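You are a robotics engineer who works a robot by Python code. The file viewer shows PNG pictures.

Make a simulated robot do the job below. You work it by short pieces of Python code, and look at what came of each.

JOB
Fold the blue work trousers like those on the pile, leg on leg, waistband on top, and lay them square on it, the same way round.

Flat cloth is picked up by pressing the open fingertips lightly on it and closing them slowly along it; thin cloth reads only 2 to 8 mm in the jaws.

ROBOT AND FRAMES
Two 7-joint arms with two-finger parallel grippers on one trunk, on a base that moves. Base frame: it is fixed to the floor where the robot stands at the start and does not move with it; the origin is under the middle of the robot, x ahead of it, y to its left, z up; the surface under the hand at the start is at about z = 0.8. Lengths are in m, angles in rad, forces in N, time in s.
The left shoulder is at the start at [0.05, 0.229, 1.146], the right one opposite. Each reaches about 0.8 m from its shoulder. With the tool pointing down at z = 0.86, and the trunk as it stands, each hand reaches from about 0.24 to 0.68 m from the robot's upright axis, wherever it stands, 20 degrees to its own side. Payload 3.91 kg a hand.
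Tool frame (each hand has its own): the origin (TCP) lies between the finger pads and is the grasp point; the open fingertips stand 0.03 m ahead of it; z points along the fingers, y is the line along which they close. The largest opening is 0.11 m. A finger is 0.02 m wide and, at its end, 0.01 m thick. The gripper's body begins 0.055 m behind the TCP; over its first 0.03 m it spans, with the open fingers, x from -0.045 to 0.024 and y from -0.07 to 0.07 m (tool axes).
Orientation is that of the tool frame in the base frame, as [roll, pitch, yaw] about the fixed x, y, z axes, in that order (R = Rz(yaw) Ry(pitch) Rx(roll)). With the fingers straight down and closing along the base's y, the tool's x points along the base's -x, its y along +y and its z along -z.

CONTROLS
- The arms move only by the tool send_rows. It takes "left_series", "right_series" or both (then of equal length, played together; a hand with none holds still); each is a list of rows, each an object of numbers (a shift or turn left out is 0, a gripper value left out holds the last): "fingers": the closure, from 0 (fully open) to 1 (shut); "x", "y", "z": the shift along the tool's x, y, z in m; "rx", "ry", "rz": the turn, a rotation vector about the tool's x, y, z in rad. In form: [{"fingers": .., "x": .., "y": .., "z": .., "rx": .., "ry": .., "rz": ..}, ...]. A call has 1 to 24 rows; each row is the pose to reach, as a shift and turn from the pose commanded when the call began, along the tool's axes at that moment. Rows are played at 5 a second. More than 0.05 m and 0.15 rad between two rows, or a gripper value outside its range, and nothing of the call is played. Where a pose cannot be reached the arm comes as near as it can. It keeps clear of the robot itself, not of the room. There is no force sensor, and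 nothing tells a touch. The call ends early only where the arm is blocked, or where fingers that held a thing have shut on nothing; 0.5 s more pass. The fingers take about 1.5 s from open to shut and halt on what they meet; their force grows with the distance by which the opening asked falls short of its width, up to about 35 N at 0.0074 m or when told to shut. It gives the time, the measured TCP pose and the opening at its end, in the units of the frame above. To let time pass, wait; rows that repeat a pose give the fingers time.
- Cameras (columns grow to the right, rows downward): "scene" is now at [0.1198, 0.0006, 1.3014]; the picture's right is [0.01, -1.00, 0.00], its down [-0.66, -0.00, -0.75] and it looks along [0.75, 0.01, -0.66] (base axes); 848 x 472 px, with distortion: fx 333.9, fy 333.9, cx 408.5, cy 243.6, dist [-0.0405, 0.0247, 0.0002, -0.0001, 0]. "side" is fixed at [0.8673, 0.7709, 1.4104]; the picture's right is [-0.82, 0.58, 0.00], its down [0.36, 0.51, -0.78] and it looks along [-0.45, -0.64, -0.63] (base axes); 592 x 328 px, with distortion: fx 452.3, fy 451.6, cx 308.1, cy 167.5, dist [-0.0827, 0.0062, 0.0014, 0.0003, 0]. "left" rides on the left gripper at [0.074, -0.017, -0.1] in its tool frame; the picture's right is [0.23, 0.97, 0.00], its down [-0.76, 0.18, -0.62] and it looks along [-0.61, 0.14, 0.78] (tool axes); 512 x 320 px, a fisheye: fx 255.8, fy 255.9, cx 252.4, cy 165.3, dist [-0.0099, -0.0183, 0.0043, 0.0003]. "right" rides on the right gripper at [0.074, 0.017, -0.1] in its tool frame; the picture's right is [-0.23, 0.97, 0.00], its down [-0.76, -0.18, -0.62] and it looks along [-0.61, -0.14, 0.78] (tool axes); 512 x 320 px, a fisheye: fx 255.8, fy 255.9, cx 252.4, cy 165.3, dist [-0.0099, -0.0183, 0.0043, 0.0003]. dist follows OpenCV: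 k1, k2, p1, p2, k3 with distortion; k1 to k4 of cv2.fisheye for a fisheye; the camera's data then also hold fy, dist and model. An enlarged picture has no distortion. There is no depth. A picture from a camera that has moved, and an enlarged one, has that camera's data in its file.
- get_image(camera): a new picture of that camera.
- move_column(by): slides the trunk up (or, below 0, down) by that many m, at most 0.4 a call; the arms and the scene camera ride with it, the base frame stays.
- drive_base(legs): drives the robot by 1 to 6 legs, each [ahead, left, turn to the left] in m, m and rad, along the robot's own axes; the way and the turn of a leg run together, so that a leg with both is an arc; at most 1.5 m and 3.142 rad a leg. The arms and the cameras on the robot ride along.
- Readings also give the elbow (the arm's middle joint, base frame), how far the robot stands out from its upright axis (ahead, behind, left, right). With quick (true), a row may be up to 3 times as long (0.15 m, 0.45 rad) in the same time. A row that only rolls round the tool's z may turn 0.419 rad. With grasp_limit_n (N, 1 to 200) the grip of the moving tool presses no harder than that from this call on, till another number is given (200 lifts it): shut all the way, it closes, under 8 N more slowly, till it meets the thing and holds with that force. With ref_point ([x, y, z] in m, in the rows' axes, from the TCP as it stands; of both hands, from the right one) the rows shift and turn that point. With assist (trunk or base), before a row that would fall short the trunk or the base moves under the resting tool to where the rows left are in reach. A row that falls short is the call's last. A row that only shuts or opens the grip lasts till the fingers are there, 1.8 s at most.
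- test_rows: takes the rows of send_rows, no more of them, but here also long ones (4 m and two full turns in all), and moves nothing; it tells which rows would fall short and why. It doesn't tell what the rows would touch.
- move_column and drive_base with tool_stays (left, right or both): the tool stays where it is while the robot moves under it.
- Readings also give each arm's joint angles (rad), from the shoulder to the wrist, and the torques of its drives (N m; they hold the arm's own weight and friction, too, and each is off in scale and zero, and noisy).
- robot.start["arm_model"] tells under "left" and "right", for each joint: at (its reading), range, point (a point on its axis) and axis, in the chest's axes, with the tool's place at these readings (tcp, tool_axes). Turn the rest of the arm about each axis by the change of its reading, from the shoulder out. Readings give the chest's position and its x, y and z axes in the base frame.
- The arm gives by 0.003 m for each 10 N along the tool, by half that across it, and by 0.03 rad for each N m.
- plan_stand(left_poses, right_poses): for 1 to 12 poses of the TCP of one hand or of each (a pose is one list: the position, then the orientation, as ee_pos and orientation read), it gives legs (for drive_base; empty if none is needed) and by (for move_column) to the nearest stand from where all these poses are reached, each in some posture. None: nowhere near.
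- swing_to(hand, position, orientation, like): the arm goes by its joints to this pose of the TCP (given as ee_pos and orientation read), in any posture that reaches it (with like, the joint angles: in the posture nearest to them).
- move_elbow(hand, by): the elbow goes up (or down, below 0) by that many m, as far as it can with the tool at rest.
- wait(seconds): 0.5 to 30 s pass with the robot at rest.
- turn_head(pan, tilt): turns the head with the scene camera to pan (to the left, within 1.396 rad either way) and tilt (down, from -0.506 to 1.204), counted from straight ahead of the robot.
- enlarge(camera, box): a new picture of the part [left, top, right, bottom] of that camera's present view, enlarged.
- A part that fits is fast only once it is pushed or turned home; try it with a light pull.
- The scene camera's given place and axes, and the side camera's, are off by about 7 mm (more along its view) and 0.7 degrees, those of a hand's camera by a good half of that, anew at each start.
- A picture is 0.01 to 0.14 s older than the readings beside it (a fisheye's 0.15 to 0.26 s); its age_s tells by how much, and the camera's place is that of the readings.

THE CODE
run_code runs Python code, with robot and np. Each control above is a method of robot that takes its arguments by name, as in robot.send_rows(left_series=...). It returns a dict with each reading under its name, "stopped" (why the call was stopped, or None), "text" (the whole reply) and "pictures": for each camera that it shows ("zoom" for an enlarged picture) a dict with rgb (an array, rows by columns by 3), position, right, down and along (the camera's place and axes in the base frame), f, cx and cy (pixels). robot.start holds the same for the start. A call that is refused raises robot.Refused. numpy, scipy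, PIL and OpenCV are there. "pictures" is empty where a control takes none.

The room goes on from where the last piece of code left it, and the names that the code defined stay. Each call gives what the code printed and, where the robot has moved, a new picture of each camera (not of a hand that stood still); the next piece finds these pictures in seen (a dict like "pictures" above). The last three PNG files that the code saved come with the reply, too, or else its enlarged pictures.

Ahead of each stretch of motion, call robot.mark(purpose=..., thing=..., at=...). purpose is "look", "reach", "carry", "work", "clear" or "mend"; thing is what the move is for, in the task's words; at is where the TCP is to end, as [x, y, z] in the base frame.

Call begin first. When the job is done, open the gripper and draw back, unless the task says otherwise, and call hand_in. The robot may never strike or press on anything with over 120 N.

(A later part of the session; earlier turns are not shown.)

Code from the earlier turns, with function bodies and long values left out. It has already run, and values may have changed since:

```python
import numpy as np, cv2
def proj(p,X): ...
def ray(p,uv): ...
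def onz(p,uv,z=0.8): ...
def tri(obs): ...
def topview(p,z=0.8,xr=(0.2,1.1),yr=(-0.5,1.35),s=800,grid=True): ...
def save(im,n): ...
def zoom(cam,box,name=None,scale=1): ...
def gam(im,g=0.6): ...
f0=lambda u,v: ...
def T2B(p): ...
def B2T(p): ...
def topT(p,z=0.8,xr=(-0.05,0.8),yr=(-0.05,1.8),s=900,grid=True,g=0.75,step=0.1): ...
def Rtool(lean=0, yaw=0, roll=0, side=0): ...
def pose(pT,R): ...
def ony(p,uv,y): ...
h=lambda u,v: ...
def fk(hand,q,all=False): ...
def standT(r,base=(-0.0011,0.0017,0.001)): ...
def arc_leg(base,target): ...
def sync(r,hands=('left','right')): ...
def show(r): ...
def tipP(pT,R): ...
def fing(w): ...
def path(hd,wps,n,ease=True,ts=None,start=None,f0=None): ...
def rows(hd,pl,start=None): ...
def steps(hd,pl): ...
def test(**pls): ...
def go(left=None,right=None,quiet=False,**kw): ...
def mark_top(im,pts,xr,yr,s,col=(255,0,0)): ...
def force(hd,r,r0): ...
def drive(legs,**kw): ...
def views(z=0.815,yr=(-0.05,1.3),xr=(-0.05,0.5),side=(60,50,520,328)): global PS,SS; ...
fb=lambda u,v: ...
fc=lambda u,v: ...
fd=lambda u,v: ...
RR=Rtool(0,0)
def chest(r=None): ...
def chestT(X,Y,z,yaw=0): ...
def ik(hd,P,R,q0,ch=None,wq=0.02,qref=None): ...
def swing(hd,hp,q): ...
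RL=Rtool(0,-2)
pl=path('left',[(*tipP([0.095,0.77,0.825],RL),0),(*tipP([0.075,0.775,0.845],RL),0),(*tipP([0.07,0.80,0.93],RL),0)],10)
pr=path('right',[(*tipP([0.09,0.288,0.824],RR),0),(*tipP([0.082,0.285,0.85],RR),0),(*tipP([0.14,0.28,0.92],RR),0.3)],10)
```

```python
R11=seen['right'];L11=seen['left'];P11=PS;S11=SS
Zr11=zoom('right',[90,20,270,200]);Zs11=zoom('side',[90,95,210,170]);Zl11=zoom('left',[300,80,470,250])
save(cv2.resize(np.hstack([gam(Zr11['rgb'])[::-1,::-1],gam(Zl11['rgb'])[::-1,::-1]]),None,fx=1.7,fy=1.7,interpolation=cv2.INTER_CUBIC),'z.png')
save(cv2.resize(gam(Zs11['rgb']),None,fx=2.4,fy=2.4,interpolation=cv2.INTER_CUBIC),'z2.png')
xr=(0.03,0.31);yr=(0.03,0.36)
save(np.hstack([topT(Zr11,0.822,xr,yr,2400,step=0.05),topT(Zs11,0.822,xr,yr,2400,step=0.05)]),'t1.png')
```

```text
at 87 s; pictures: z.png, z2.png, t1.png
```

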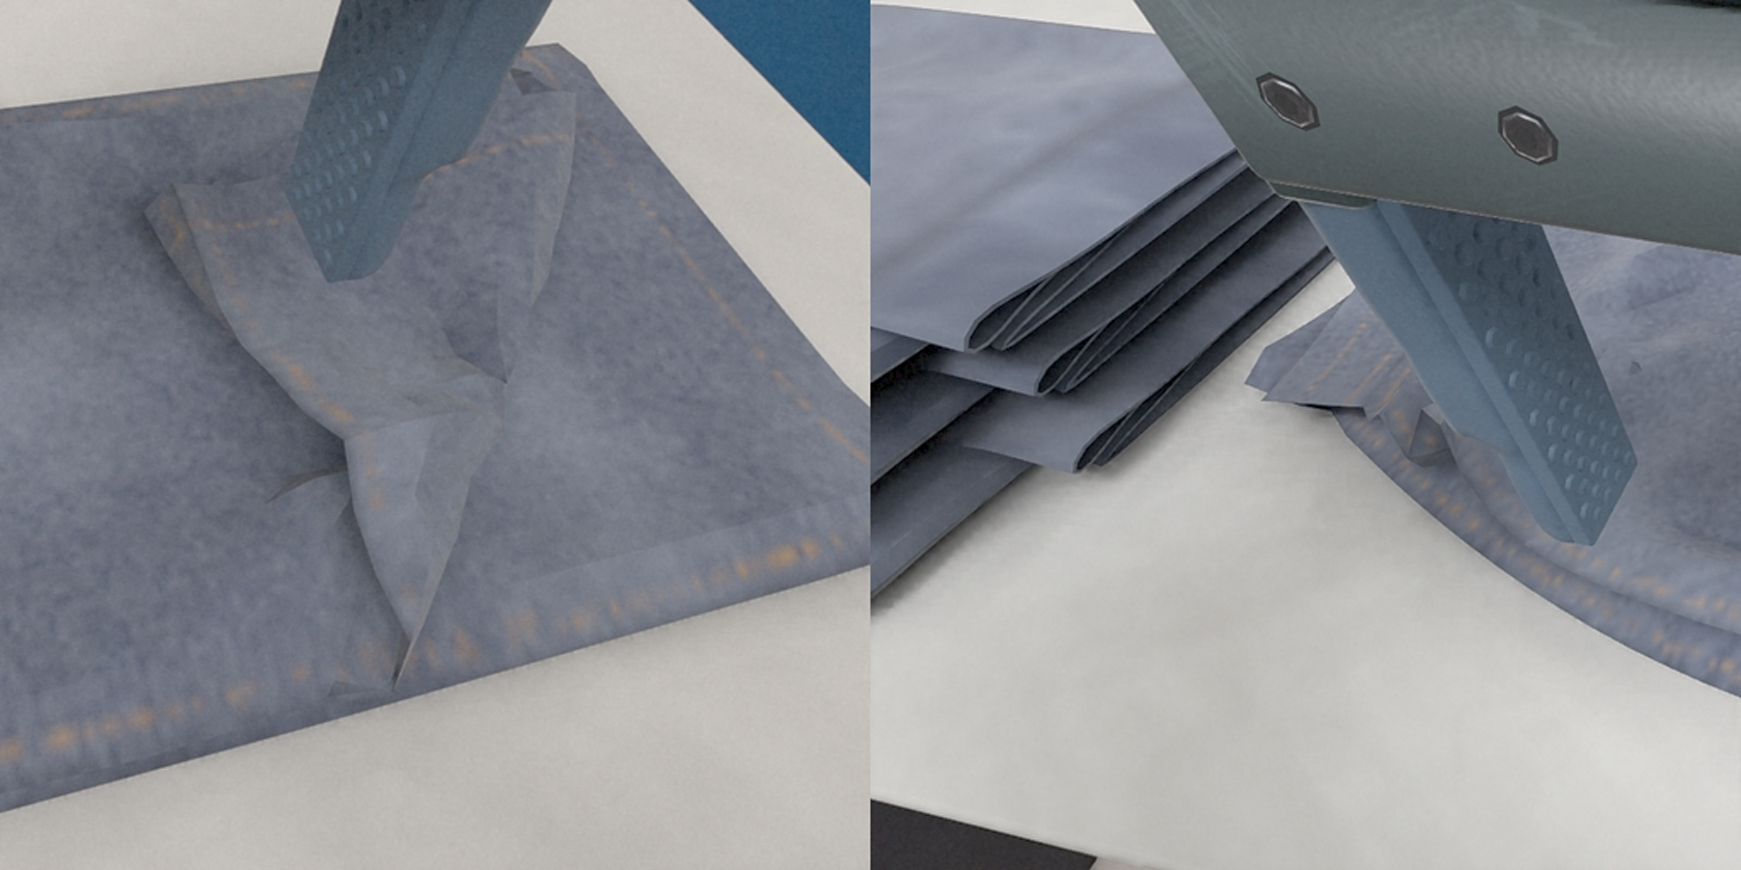

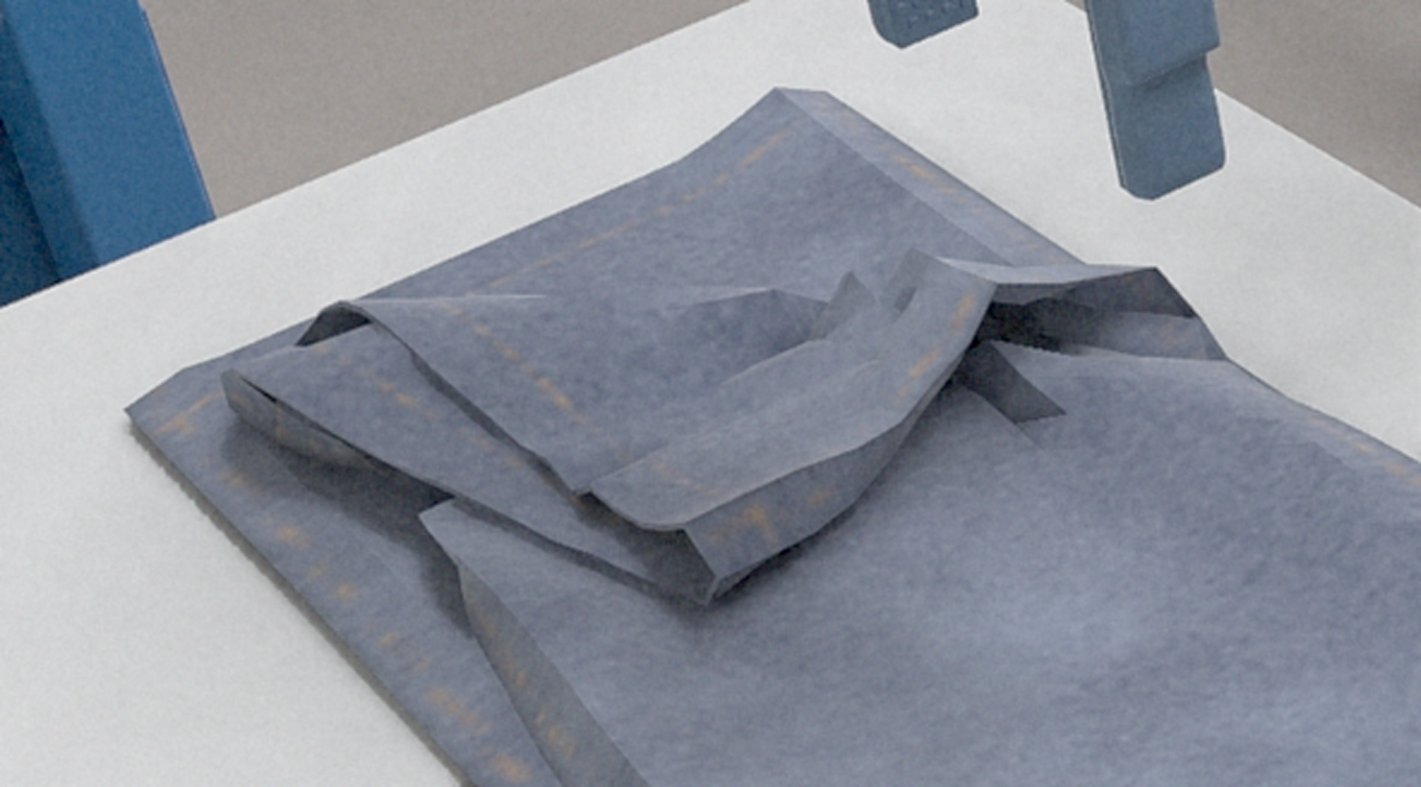

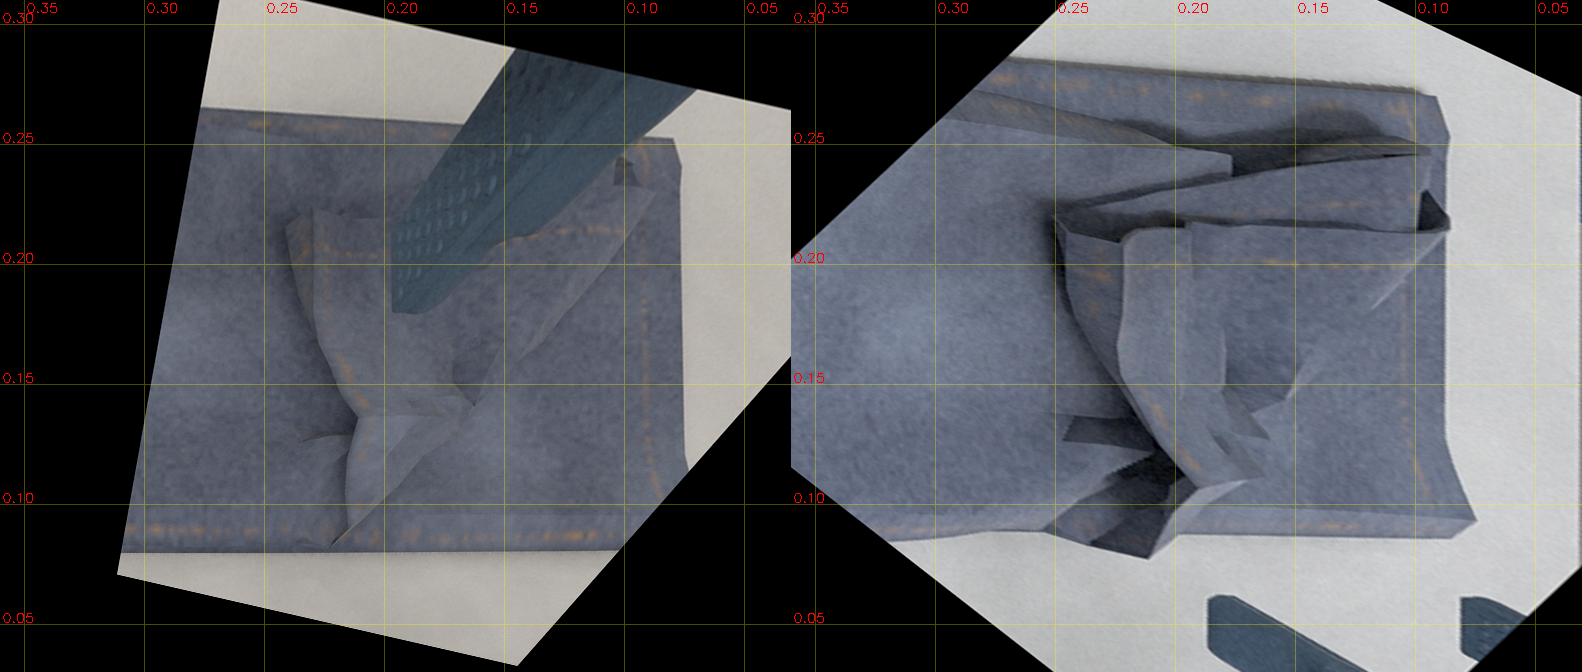

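```python
robot.mark(purpose="mend",thing="turned-over hem corner of the upper leg",at=list(map(float,T2B([0.09,0.085,0.87]))))
RR=Rtool(0,45);f=fing(0.024)
pr=path('right',[(*tipP([0.212,0.268,0.875],Rtool(0,40)),f),(*tipP([0.224,0.266,0.819],RR),f)],11)
pr+=path('right',[(*tipP([0.14,0.158,0.819],RR),f)],11,start=pr[-1],f0=f)
t=test(right=pr)
assert 'every row' in t['text']
r=go(right=pr)
a=zoom('side',[90,85,220,175]);save(cv2.resize(gam(a['rgb']),None,fx=2.4,fy=2.4,interpolation=cv2.INTER_CUBIC),'z2.png')
```

```text
{'right': (np.float64(0.024), 0.104)}
every row is in reach
t 91.3 stopped None base T [-0.29   0.584] 0.62 chest z 1.1666
  left tcp [0.0701 0.8003 0.9603] tip [0.0701 0.8004 0.9303] w 0.11 elbow [-0.064  1.069  1.14 ] q [1.408, 1.014, -1.445, 2.203, 1.494, -1.613, 1.14] tau [9.2, 0.13, 5.1, 0.5, 0.03, -0.02, 0.04]
  right tcp [0.1404 0.1581 0.8491] tip [0.1404 0.1581 0.8191] w 0.0244 elbow [-0.133  0.068  1.126] q [1.173, 1.272, -1.484, 1.641, 1.431, -1.288, -0.393] tau [9.19, 3.6, 6.66, 0.74, 0.11, -0.03, 0.06]
  err right [0.4 0.1 0.1] rot [-0.001 -0.     0.002]
at 91 s; pictures: scene, right, side, z2.png
```

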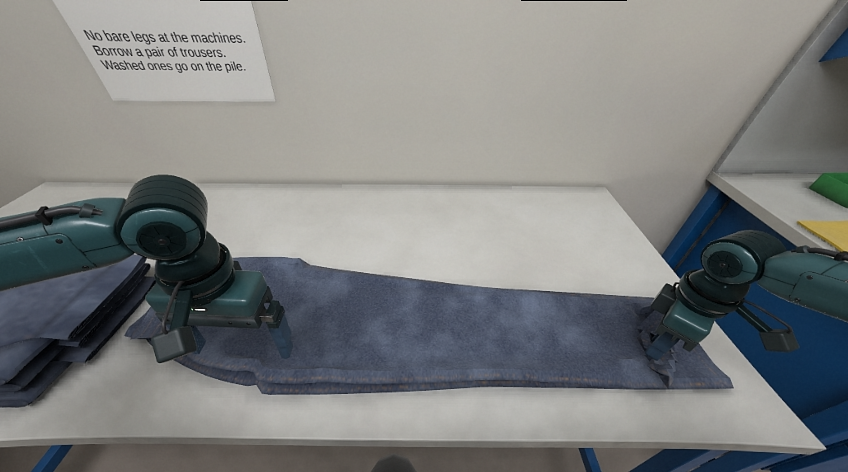

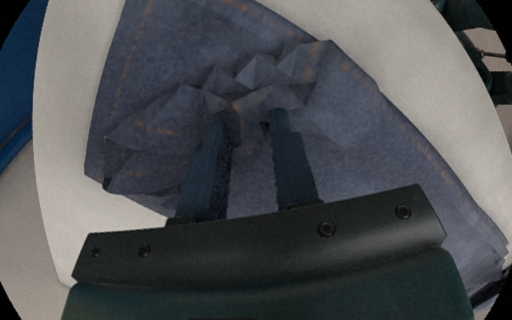

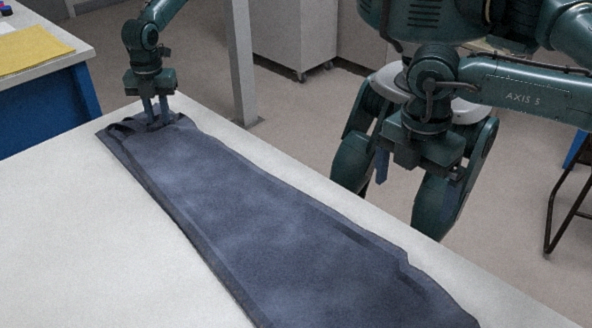

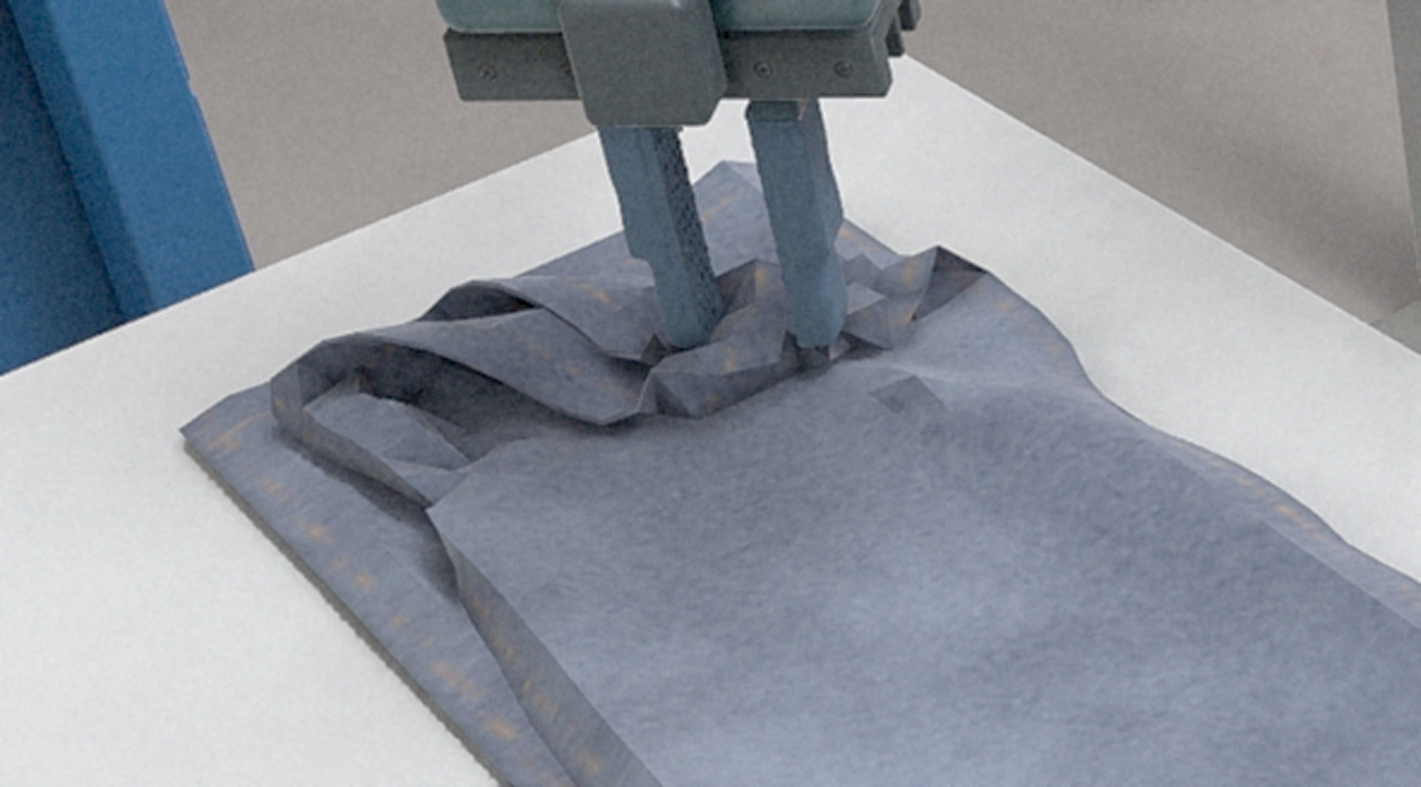

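```python
a=zoom('right',[70,0,400,220]);save(cv2.resize(gam(a['rgb'])[::-1,::-1],None,fx=2.4,fy=2.4,interpolation=cv2.INTER_CUBIC),'z.png')
xr=(0.03,0.31);yr=(0.03,0.36)
save(np.hstack([topT(seen['right'],0.822,xr,yr,2400,step=0.05),topT(zoom('side',[90,85,220,175]),0.822,xr,yr,2400,step=0.05)]),'t1.png')
```

```text
at 91 s; pictures: z.png, t1.png
```

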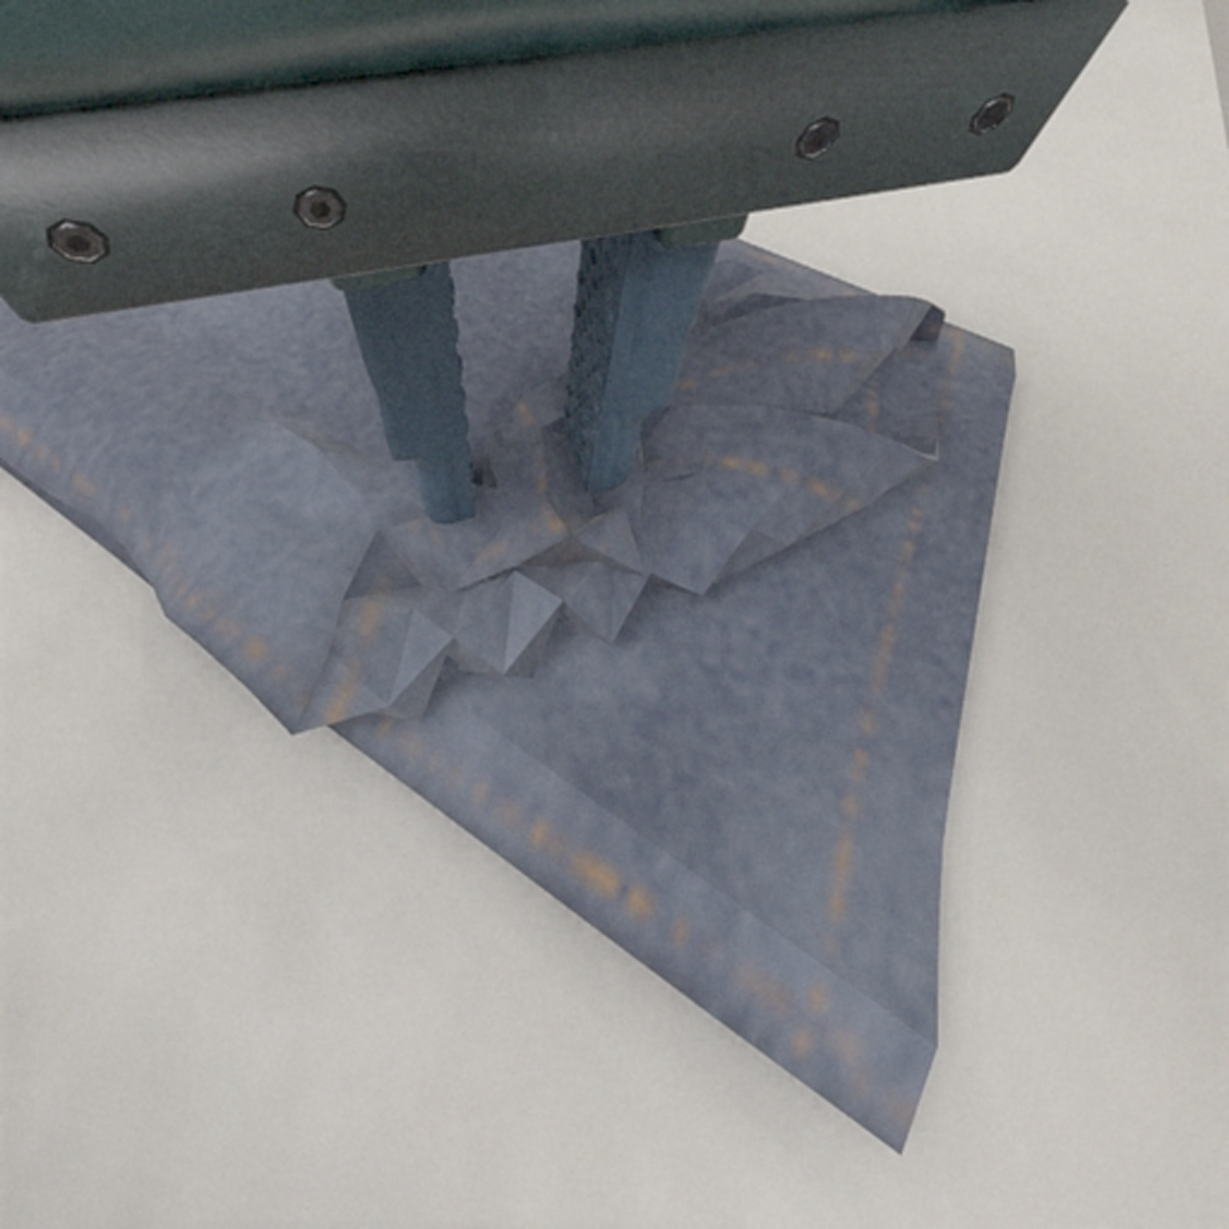

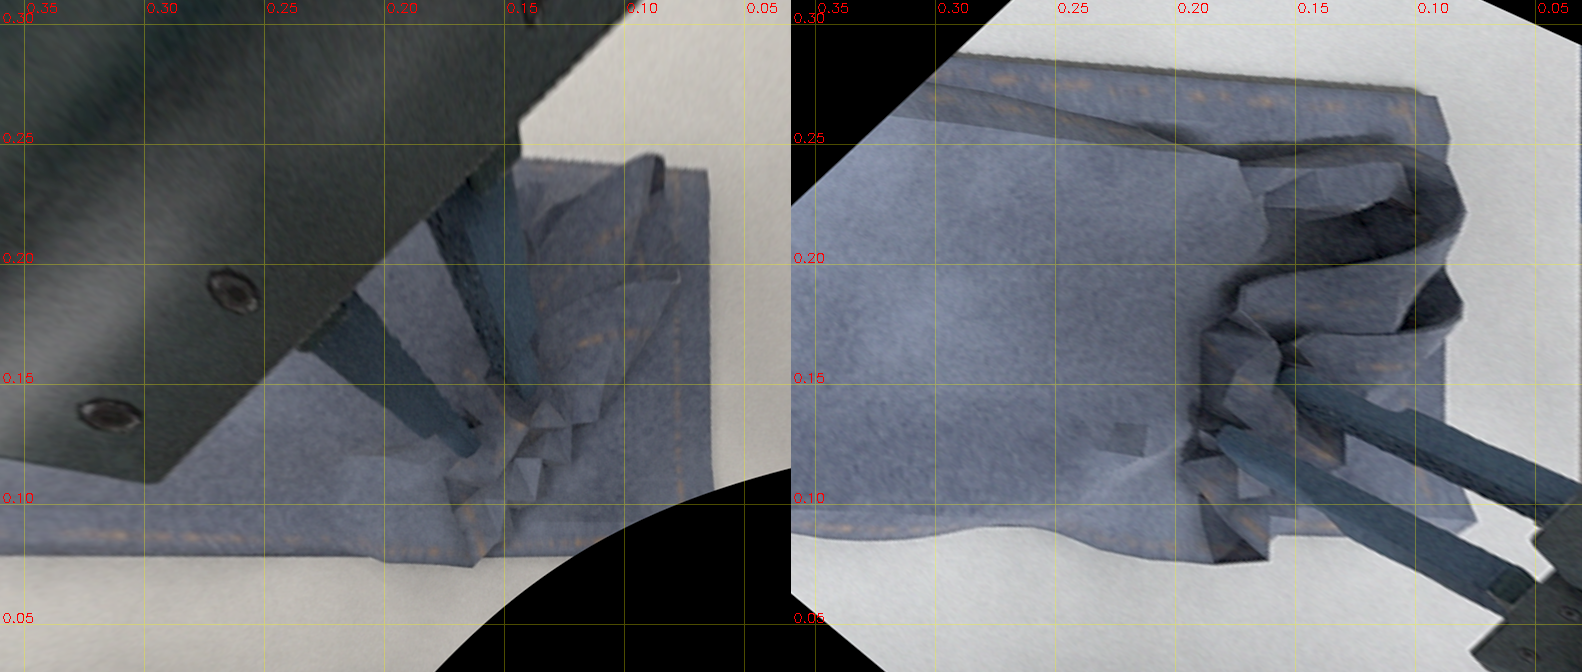

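```python
pr=path('right',[(*tipP([0.112,0.112,0.820],RR),f),(*tipP([0.095,0.08,0.826],RR),f),(*tipP([0.095,0.065,0.86],Rtool(0,40)),f),(*tipP([0.13,0.065,0.91],Rtool(0,20)),f)],14)
t=test(right=pr)
assert 'every row' in t['text']
r=go(right=pr)
a=zoom('side',[90,85,220,175]);save(cv2.resize(gam(a['rgb']),None,fx=2.4,fy=2.4,interpolation=cv2.INTER_CUBIC),'z2.png')
save(np.hstack([topT(robot.get_image(camera='right')['pictures']['right'],0.82,xr,yr,2400,step=0.05),topT(a,0.82,xr,yr,2400,step=0.05)]),'t1.png')
```

```text
{'right': (np.float64(0.0262), 0.066)}
every row is in reach
t 94.3 stopped None base T [-0.29   0.584] 0.62 chest z 1.1666
  left tcp [0.0702 0.8003 0.9602] tip [0.0702 0.8003 0.9302] w 0.11 elbow [-0.064  1.068  1.14 ] q [1.408, 1.014, -1.445, 2.203, 1.494, -1.613, 1.14] tau [9.2, 0.38, 5.23, 0.45, 0.03, 0.01, -0.02]
  right tcp [0.1302 0.0654 0.9393] tip [0.1302 0.0654 0.9093] w 0.0244 elbow [-0.17   0.054  1.15 ] q [1.25, 1.415, -1.318, 1.517, 1.529, -1.503, -0.244] tau [8.64, 2.99, 6.77, 0.49, -0.06, -0.11, 0.1]
  err right [ 0.2  0.4 -0.7] rot [-0.002 -0.002  0.002]
at 94 s; pictures: scene, right, side, z2.png, t1.png
```

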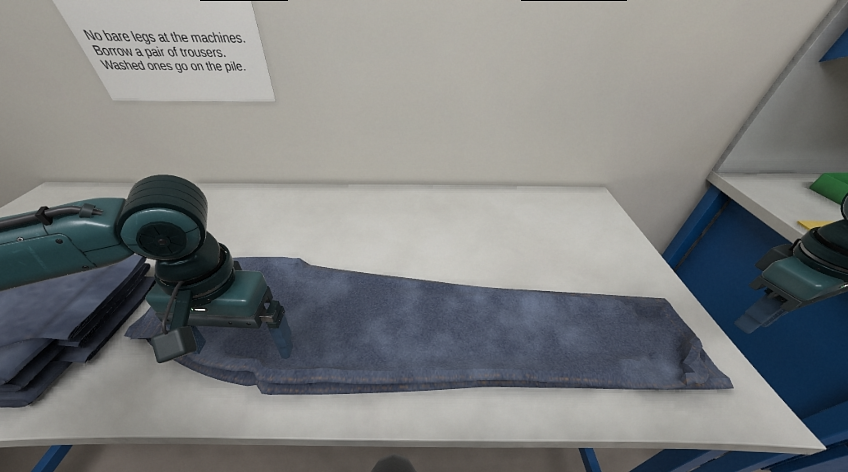

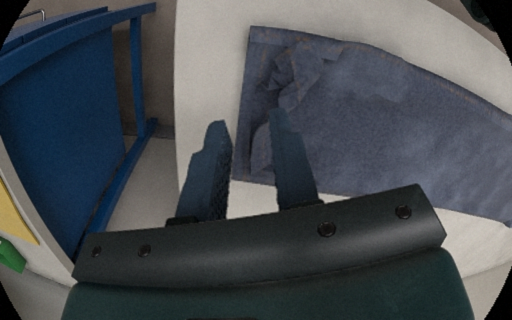

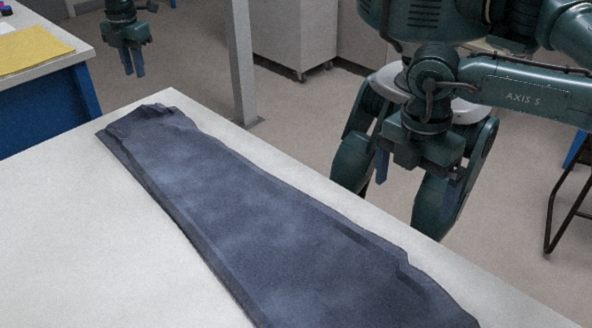

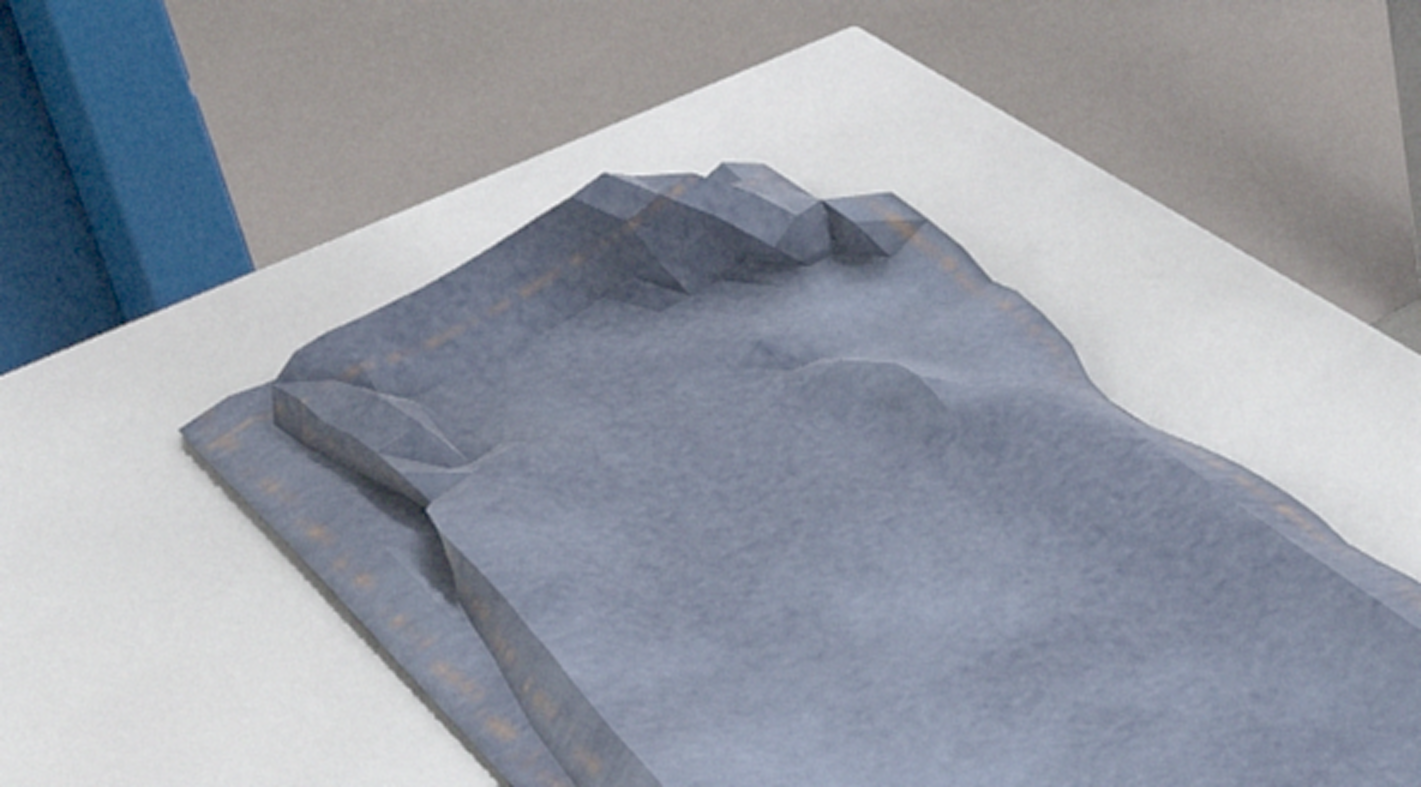

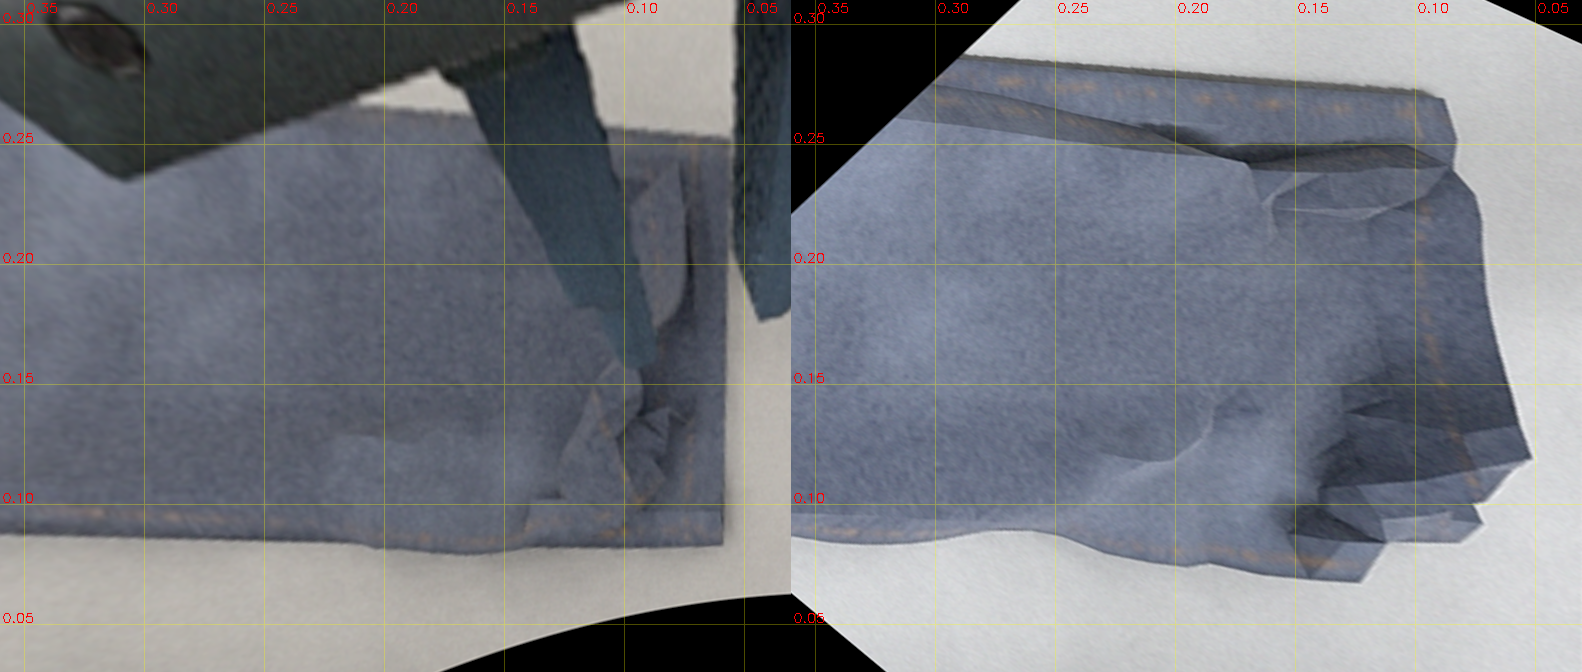

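```python
Zr12=zoom('right',[215,10,375,190]);Zp12=zoom('scene',[640,290,760,400]);Zs12=zoom('side',[90,85,220,175])
save(cv2.resize(gam(Zr12['rgb'])[::-1,::-1],None,fx=2.2,fy=2.2,interpolation=cv2.INTER_CUBIC),'z.png')
save(cv2.resize(gam(Zp12['rgb']),None,fx=1.8,fy=1.8,interpolation=cv2.INTER_CUBIC),'z2.png')
```

```text
at 94 s; pictures: z.png, z2.png
```

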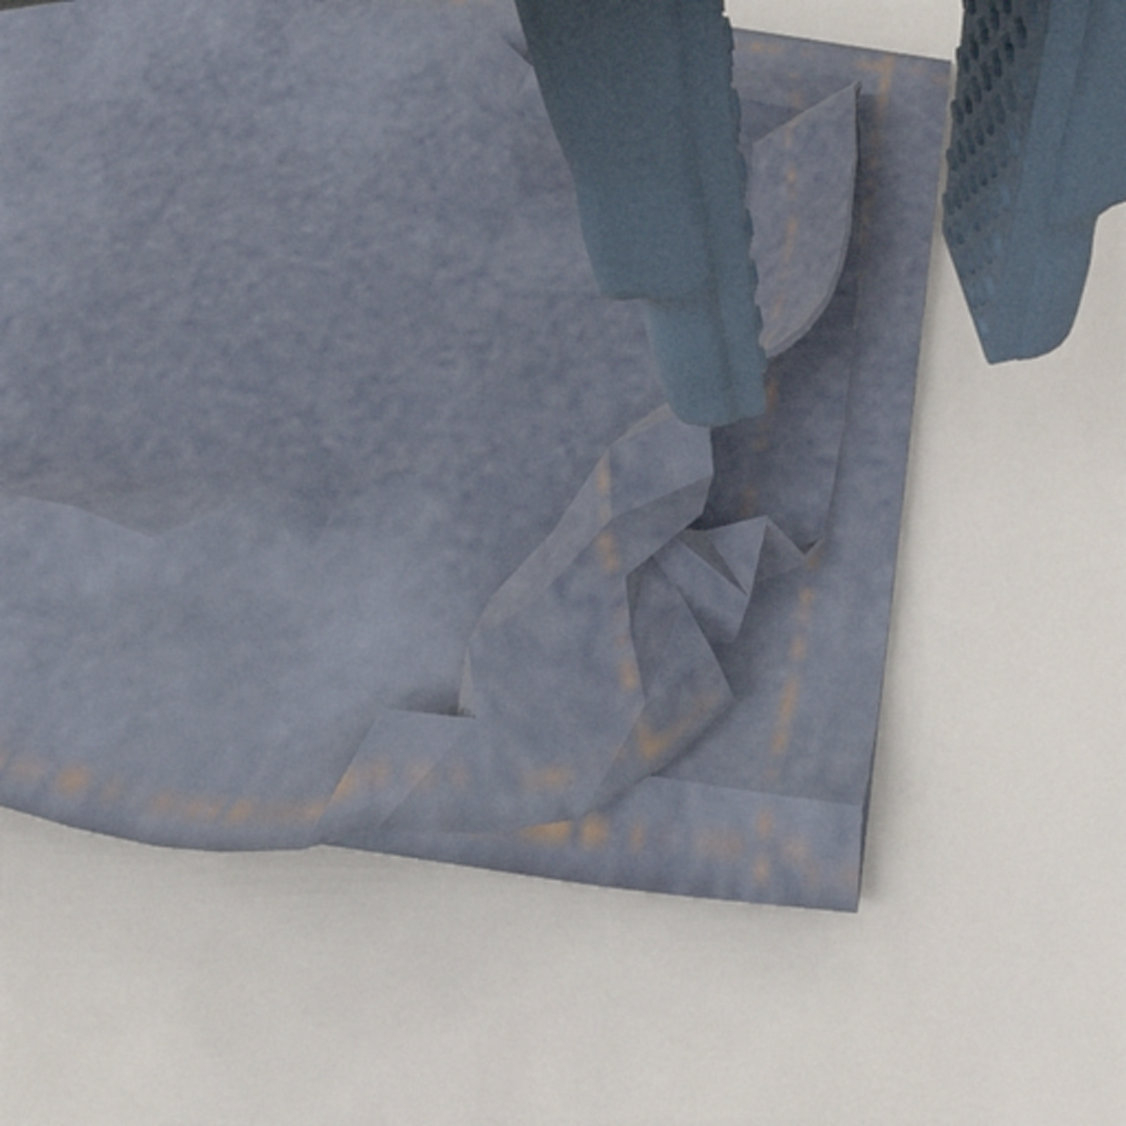

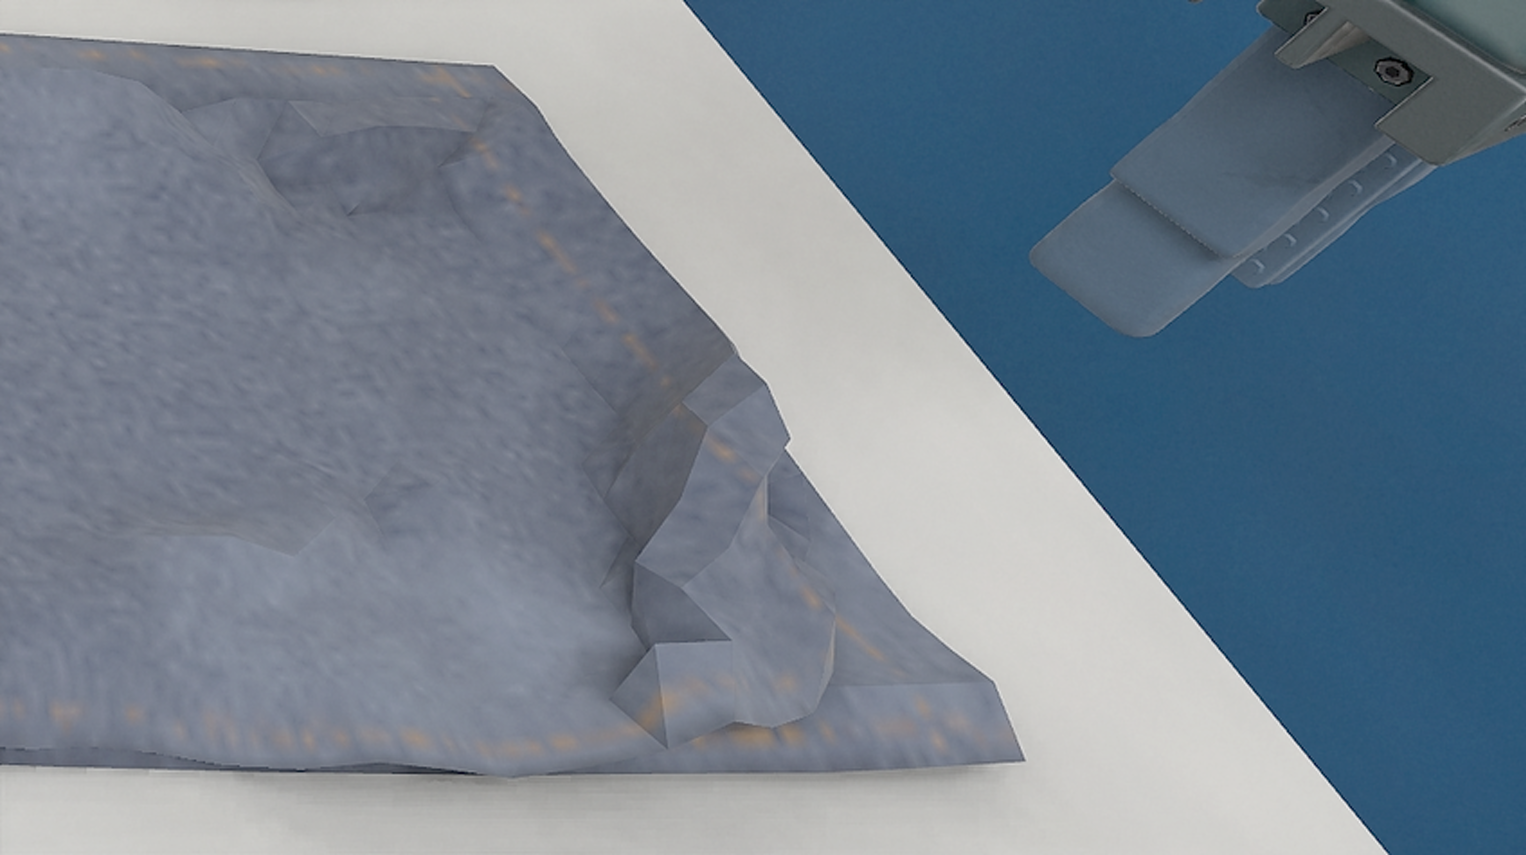

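```python
RG=Rtool(0,0,side=4.5)
pr=path('right',[(*tipP([0.168,0.093,0.875],Rtool(0,3,side=4)),fing(0.078)),(*tipP([0.172,0.097,0.822],RG),fing(0.08))],9)
pl=path('left',[(*tipP([0.08,0.99,1.0],Rtool(0,0)),0)],9)
test(left=pl,right=pr)
fold=path('right',[(*tipP([0.172,0.135,0.806],RG),1),(*tipP([0.172,0.21,0.93],Rtool(side=0)),1),(*tipP([0.172,0.33,1.02],Rtool(side=-10)),1),(*tipP([0.172,0.46,0.93],Rtool(side=-28)),1),(*tipP([0.172,0.56,0.84],Rtool(side=-48)),1),(*tipP([0.172,0.63,0.88],Rtool(side=-45)),1)],15,start=pr[-1])
test(right=pr+fold)
for sd in(-35,-45,-55):
    print(sd,ik('right',*tipP([0.172,0.56,0.84],Rtool(side=sd)),[1.5,0.0,-1.8,0.8,1.0,-1.7,1.3]))
```

```text
{'left': (np.float64(0.0295), 0.005), 'right': (np.float64(0.0178), 0.068)}
every row is in reach
{'right': (np.float64(0.0686), 0.135)}
right hand would fall short: row 23, 24 (row 23: joint 2, 6 at its end (1 is at the shoulder); short by 0.02 m and 0.017 rad; no clear posture reaches the last pose from here; it does with the base 0.0 m ahead and 0.1 to the left; it does with the tool turned by [0.209, -0.087, 0.14] rad about the base axes; with assist the robot looks for a place from which the rows are in reach)
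-35 (array([ 1.34211445, -0.12674652, -1.75205332,  1.06868405,  1.24118798,
       -1.90938427,  1.22903408]), np.float64(7.1210518721427295e-06), np.float64(0.0), array([0.05878171, 0.41762753, 1.09387595]))
-45 (array([ 1.32233419, -0.2670968 , -1.84810018,  0.86629543,  1.2217843 ,
       -1.98713   ,  1.16607011]), np.float64(4.1525105990495045e-06), np.float64(5.3534283430340314e-05), array([0.04575843, 0.45920534, 1.08894881]))
-55 (array([ 1.34190185, -0.38143   , -2.06551975,  0.73057987,  1.33993422,
       -1.98713   ,  1.13100803]), np.float64(0.006010692077168334), np.float64(0.03629611029071632), array([0.03365019, 0.49047468, 1.09349912]))
at 94 s; pictures: scene, side
```

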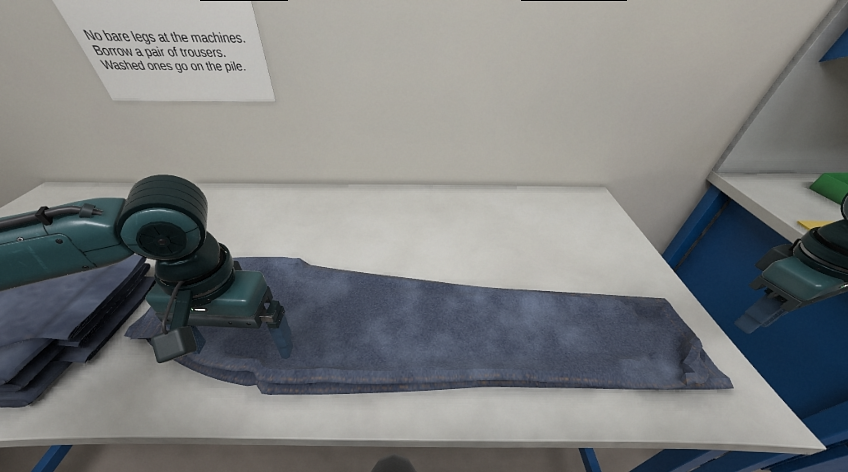

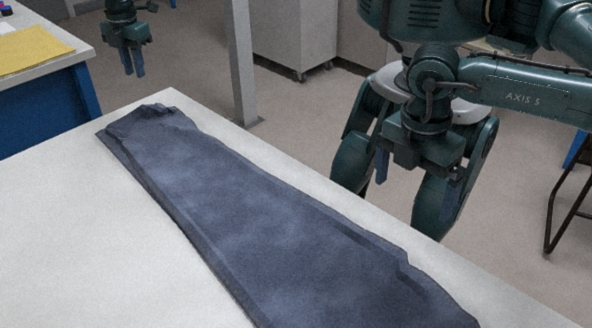

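```python
robot.mark(purpose="reach",thing="hems of both trouser legs",at=list(map(float,tipP([0.172,0.097,0.806],RG)[0])))
pr=path('right',[(*tipP([0.168,0.093,0.875],Rtool(0,3,side=4)),fing(0.078)),(*tipP([0.172,0.097,0.813],RG),fing(0.08))],10)
pl=path('left',[(*tipP([0.08,0.99,1.0],Rtool(0,0)),0)],10)
r0=go(pl,pr)
a=zoom('right',[90,0,400,220]);save(cv2.resize(gam(a['rgb'])[::-1,::-1],None,fx=2,fy=2,interpolation=cv2.INTER_CUBIC),'z.png')
a=zoom('side',[70,70,220,175]);save(cv2.resize(gam(a['rgb']),None,fx=2,fy=2,interpolation=cv2.INTER_CUBIC),'z2.png')
```

```text
t 96.8 stopped None base T [-0.29   0.584] 0.62 chest z 1.1658
  left tcp [0.0798 0.99   1.0297] tip [0.0799 0.9901 0.9997] w 0.11 elbow [-0.186  1.12   1.166] q [1.473, 1.449, -1.286, 1.979, 1.63, -1.747, 0.524] tau [6.91, 0.04, 5.57, -0.44, -0.07, -0.12, 0.06]
  right tcp [0.1725 0.0956 0.8429] tip [0.1724 0.098  0.813 ] w 0.0808 elbow [-0.115  0.075  1.117] q [1.162, 1.206, -1.44, 1.286, 1.583, -1.286, 0.061] tau [10.29, 4.73, 5.51, 0.72, 0.03, 0.0, 0.17]
  err left [-0.2 -0.  -0.3] rot [-0.004 -0.003  0.002]
  err right [ 0.5  1.  -0. ] rot [-0.     0.002 -0.003]
at 97 s; pictures: scene, right, left, side, z.png, z2.png
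```

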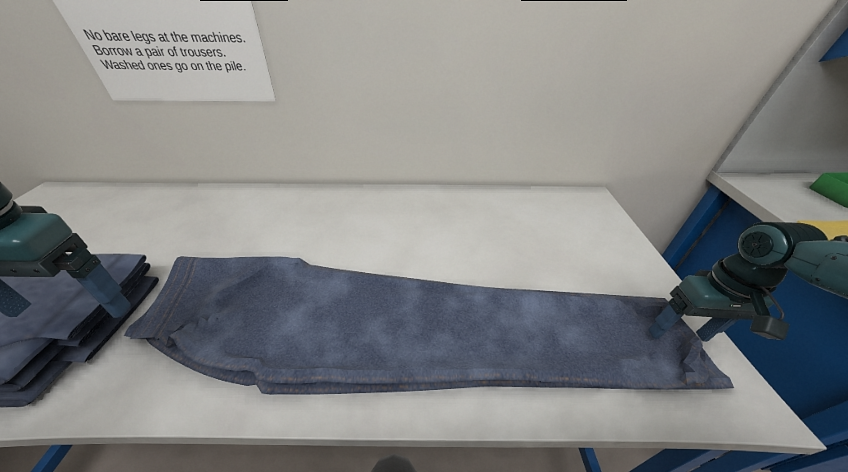

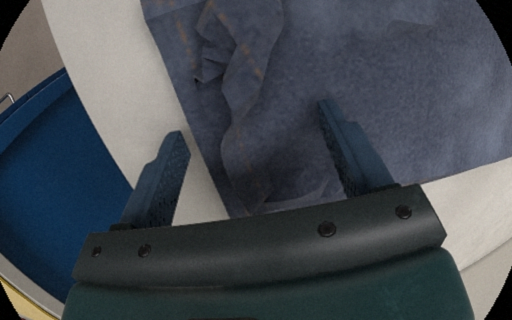

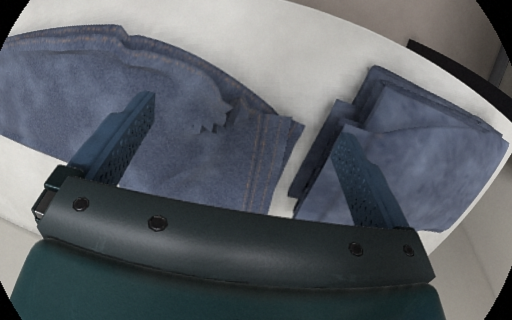

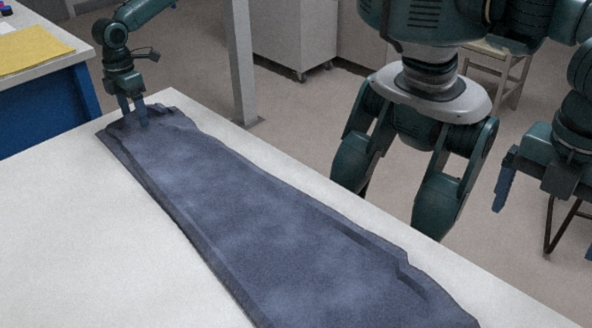

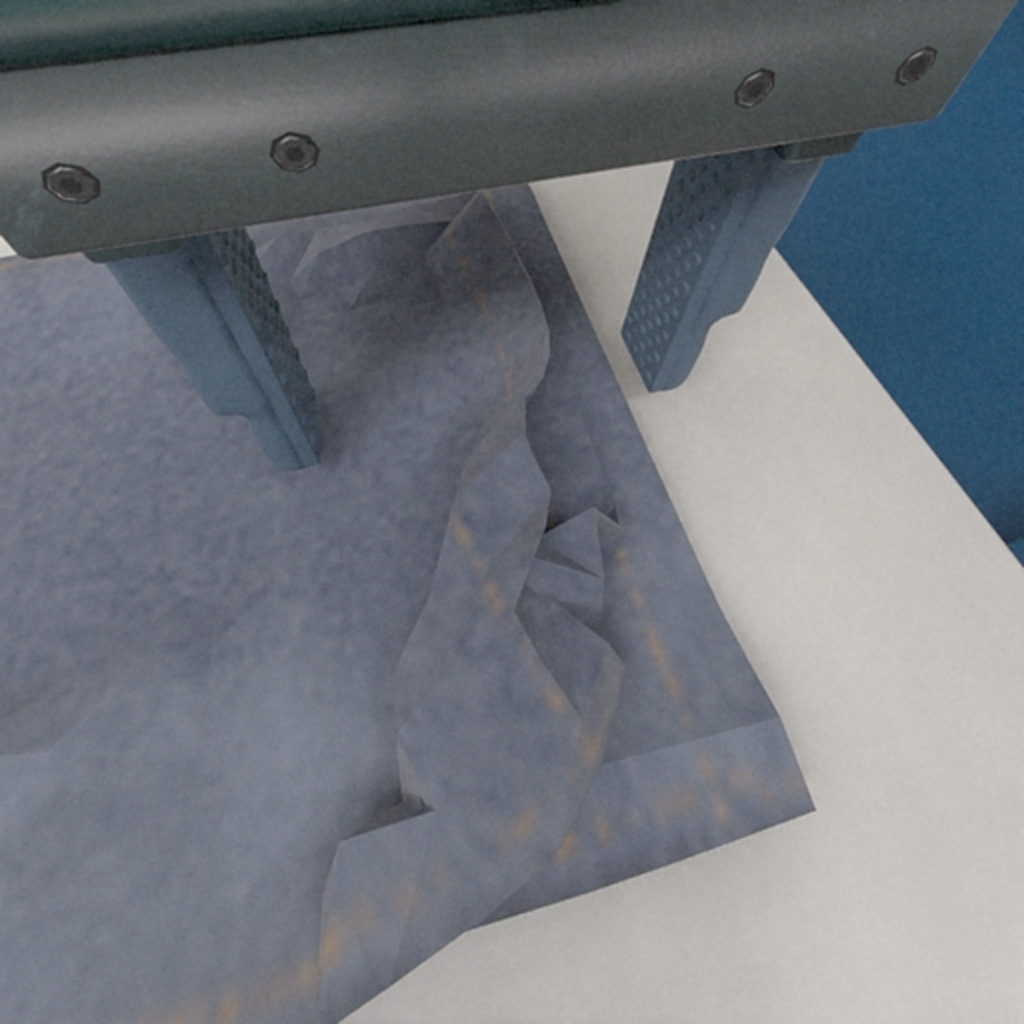

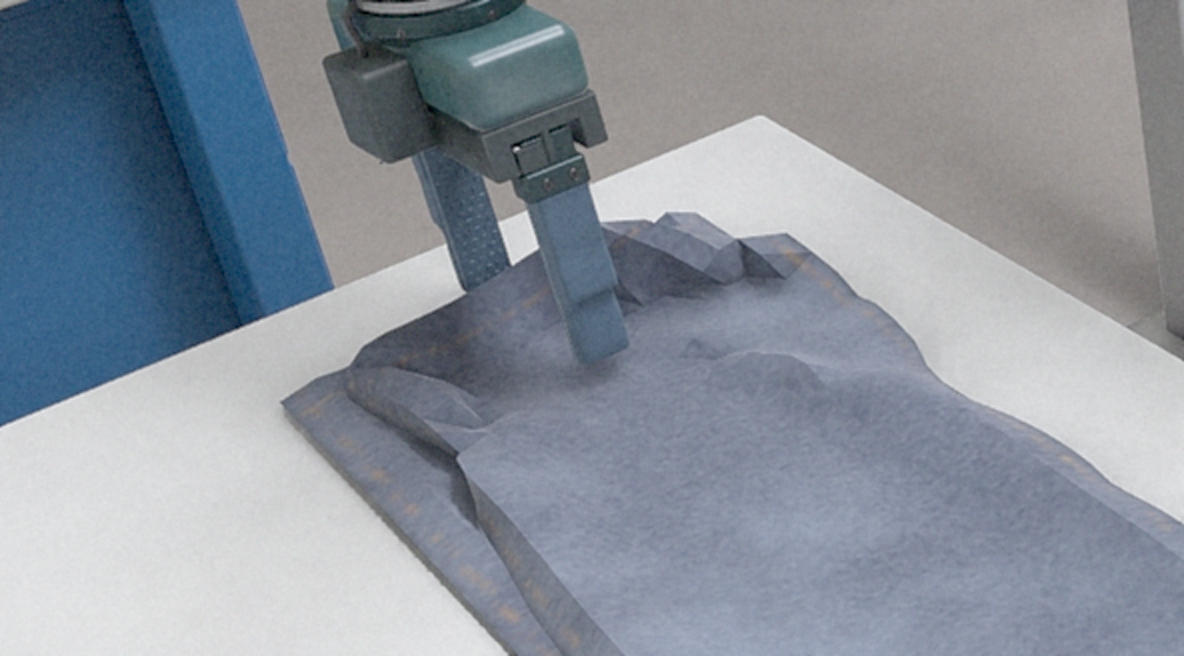

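```python
L13=seen['left'];P13=seen['scene']
ZL13=zoom('left',[100,10,330,200]);save(cv2.resize(gam(ZL13['rgb'])[::-1,::-1],None,fx=2.2,fy=2.2,interpolation=cv2.INTER_CUBIC),'z.png')
ZP13=zoom('scene',[110,240,340,400]);save(cv2.resize(gam(ZP13['rgb']),None,fx=1.8,fy=1.8,interpolation=cv2.INTER_CUBIC),'z2.png')
ZL13b=zoom('left',[280,50,512,250])
r=go(right=path('right',[(*tipP([0.172,0.096,0.802],RG),None)],2))
print(force('right',r,r0))
```

```text
t 97.4 stopped None base T [-0.29   0.584] 0.62 chest z 1.1658
  left tcp [0.0798 0.99   1.0297] tip [0.0799 0.9901 0.9997] w 0.11 elbow [-0.186  1.12   1.166] q [1.473, 1.449, -1.286, 1.979, 1.63, -1.747, 0.525] tau [6.88, 0.25, 5.51, -0.42, 0.01, 0.03, 0.02]
  right tcp [0.1719 0.0936 0.8321] tip [0.1718 0.096  0.8022] w 0.0811 elbow [-0.114  0.077  1.113] q [1.141, 1.194, -1.442, 1.262, 1.587, -1.264, 0.047] tau [9.94, 4.26, 6.04, 0.63, 0.09, 0.07, 0.06]
  err right [-0.1 -0.1  0.2] rot [-0.002  0.004 -0.003]
[ 1.   0.2 -0.9]
at 97 s; pictures: scene, right, side, z.png, z2.png
```

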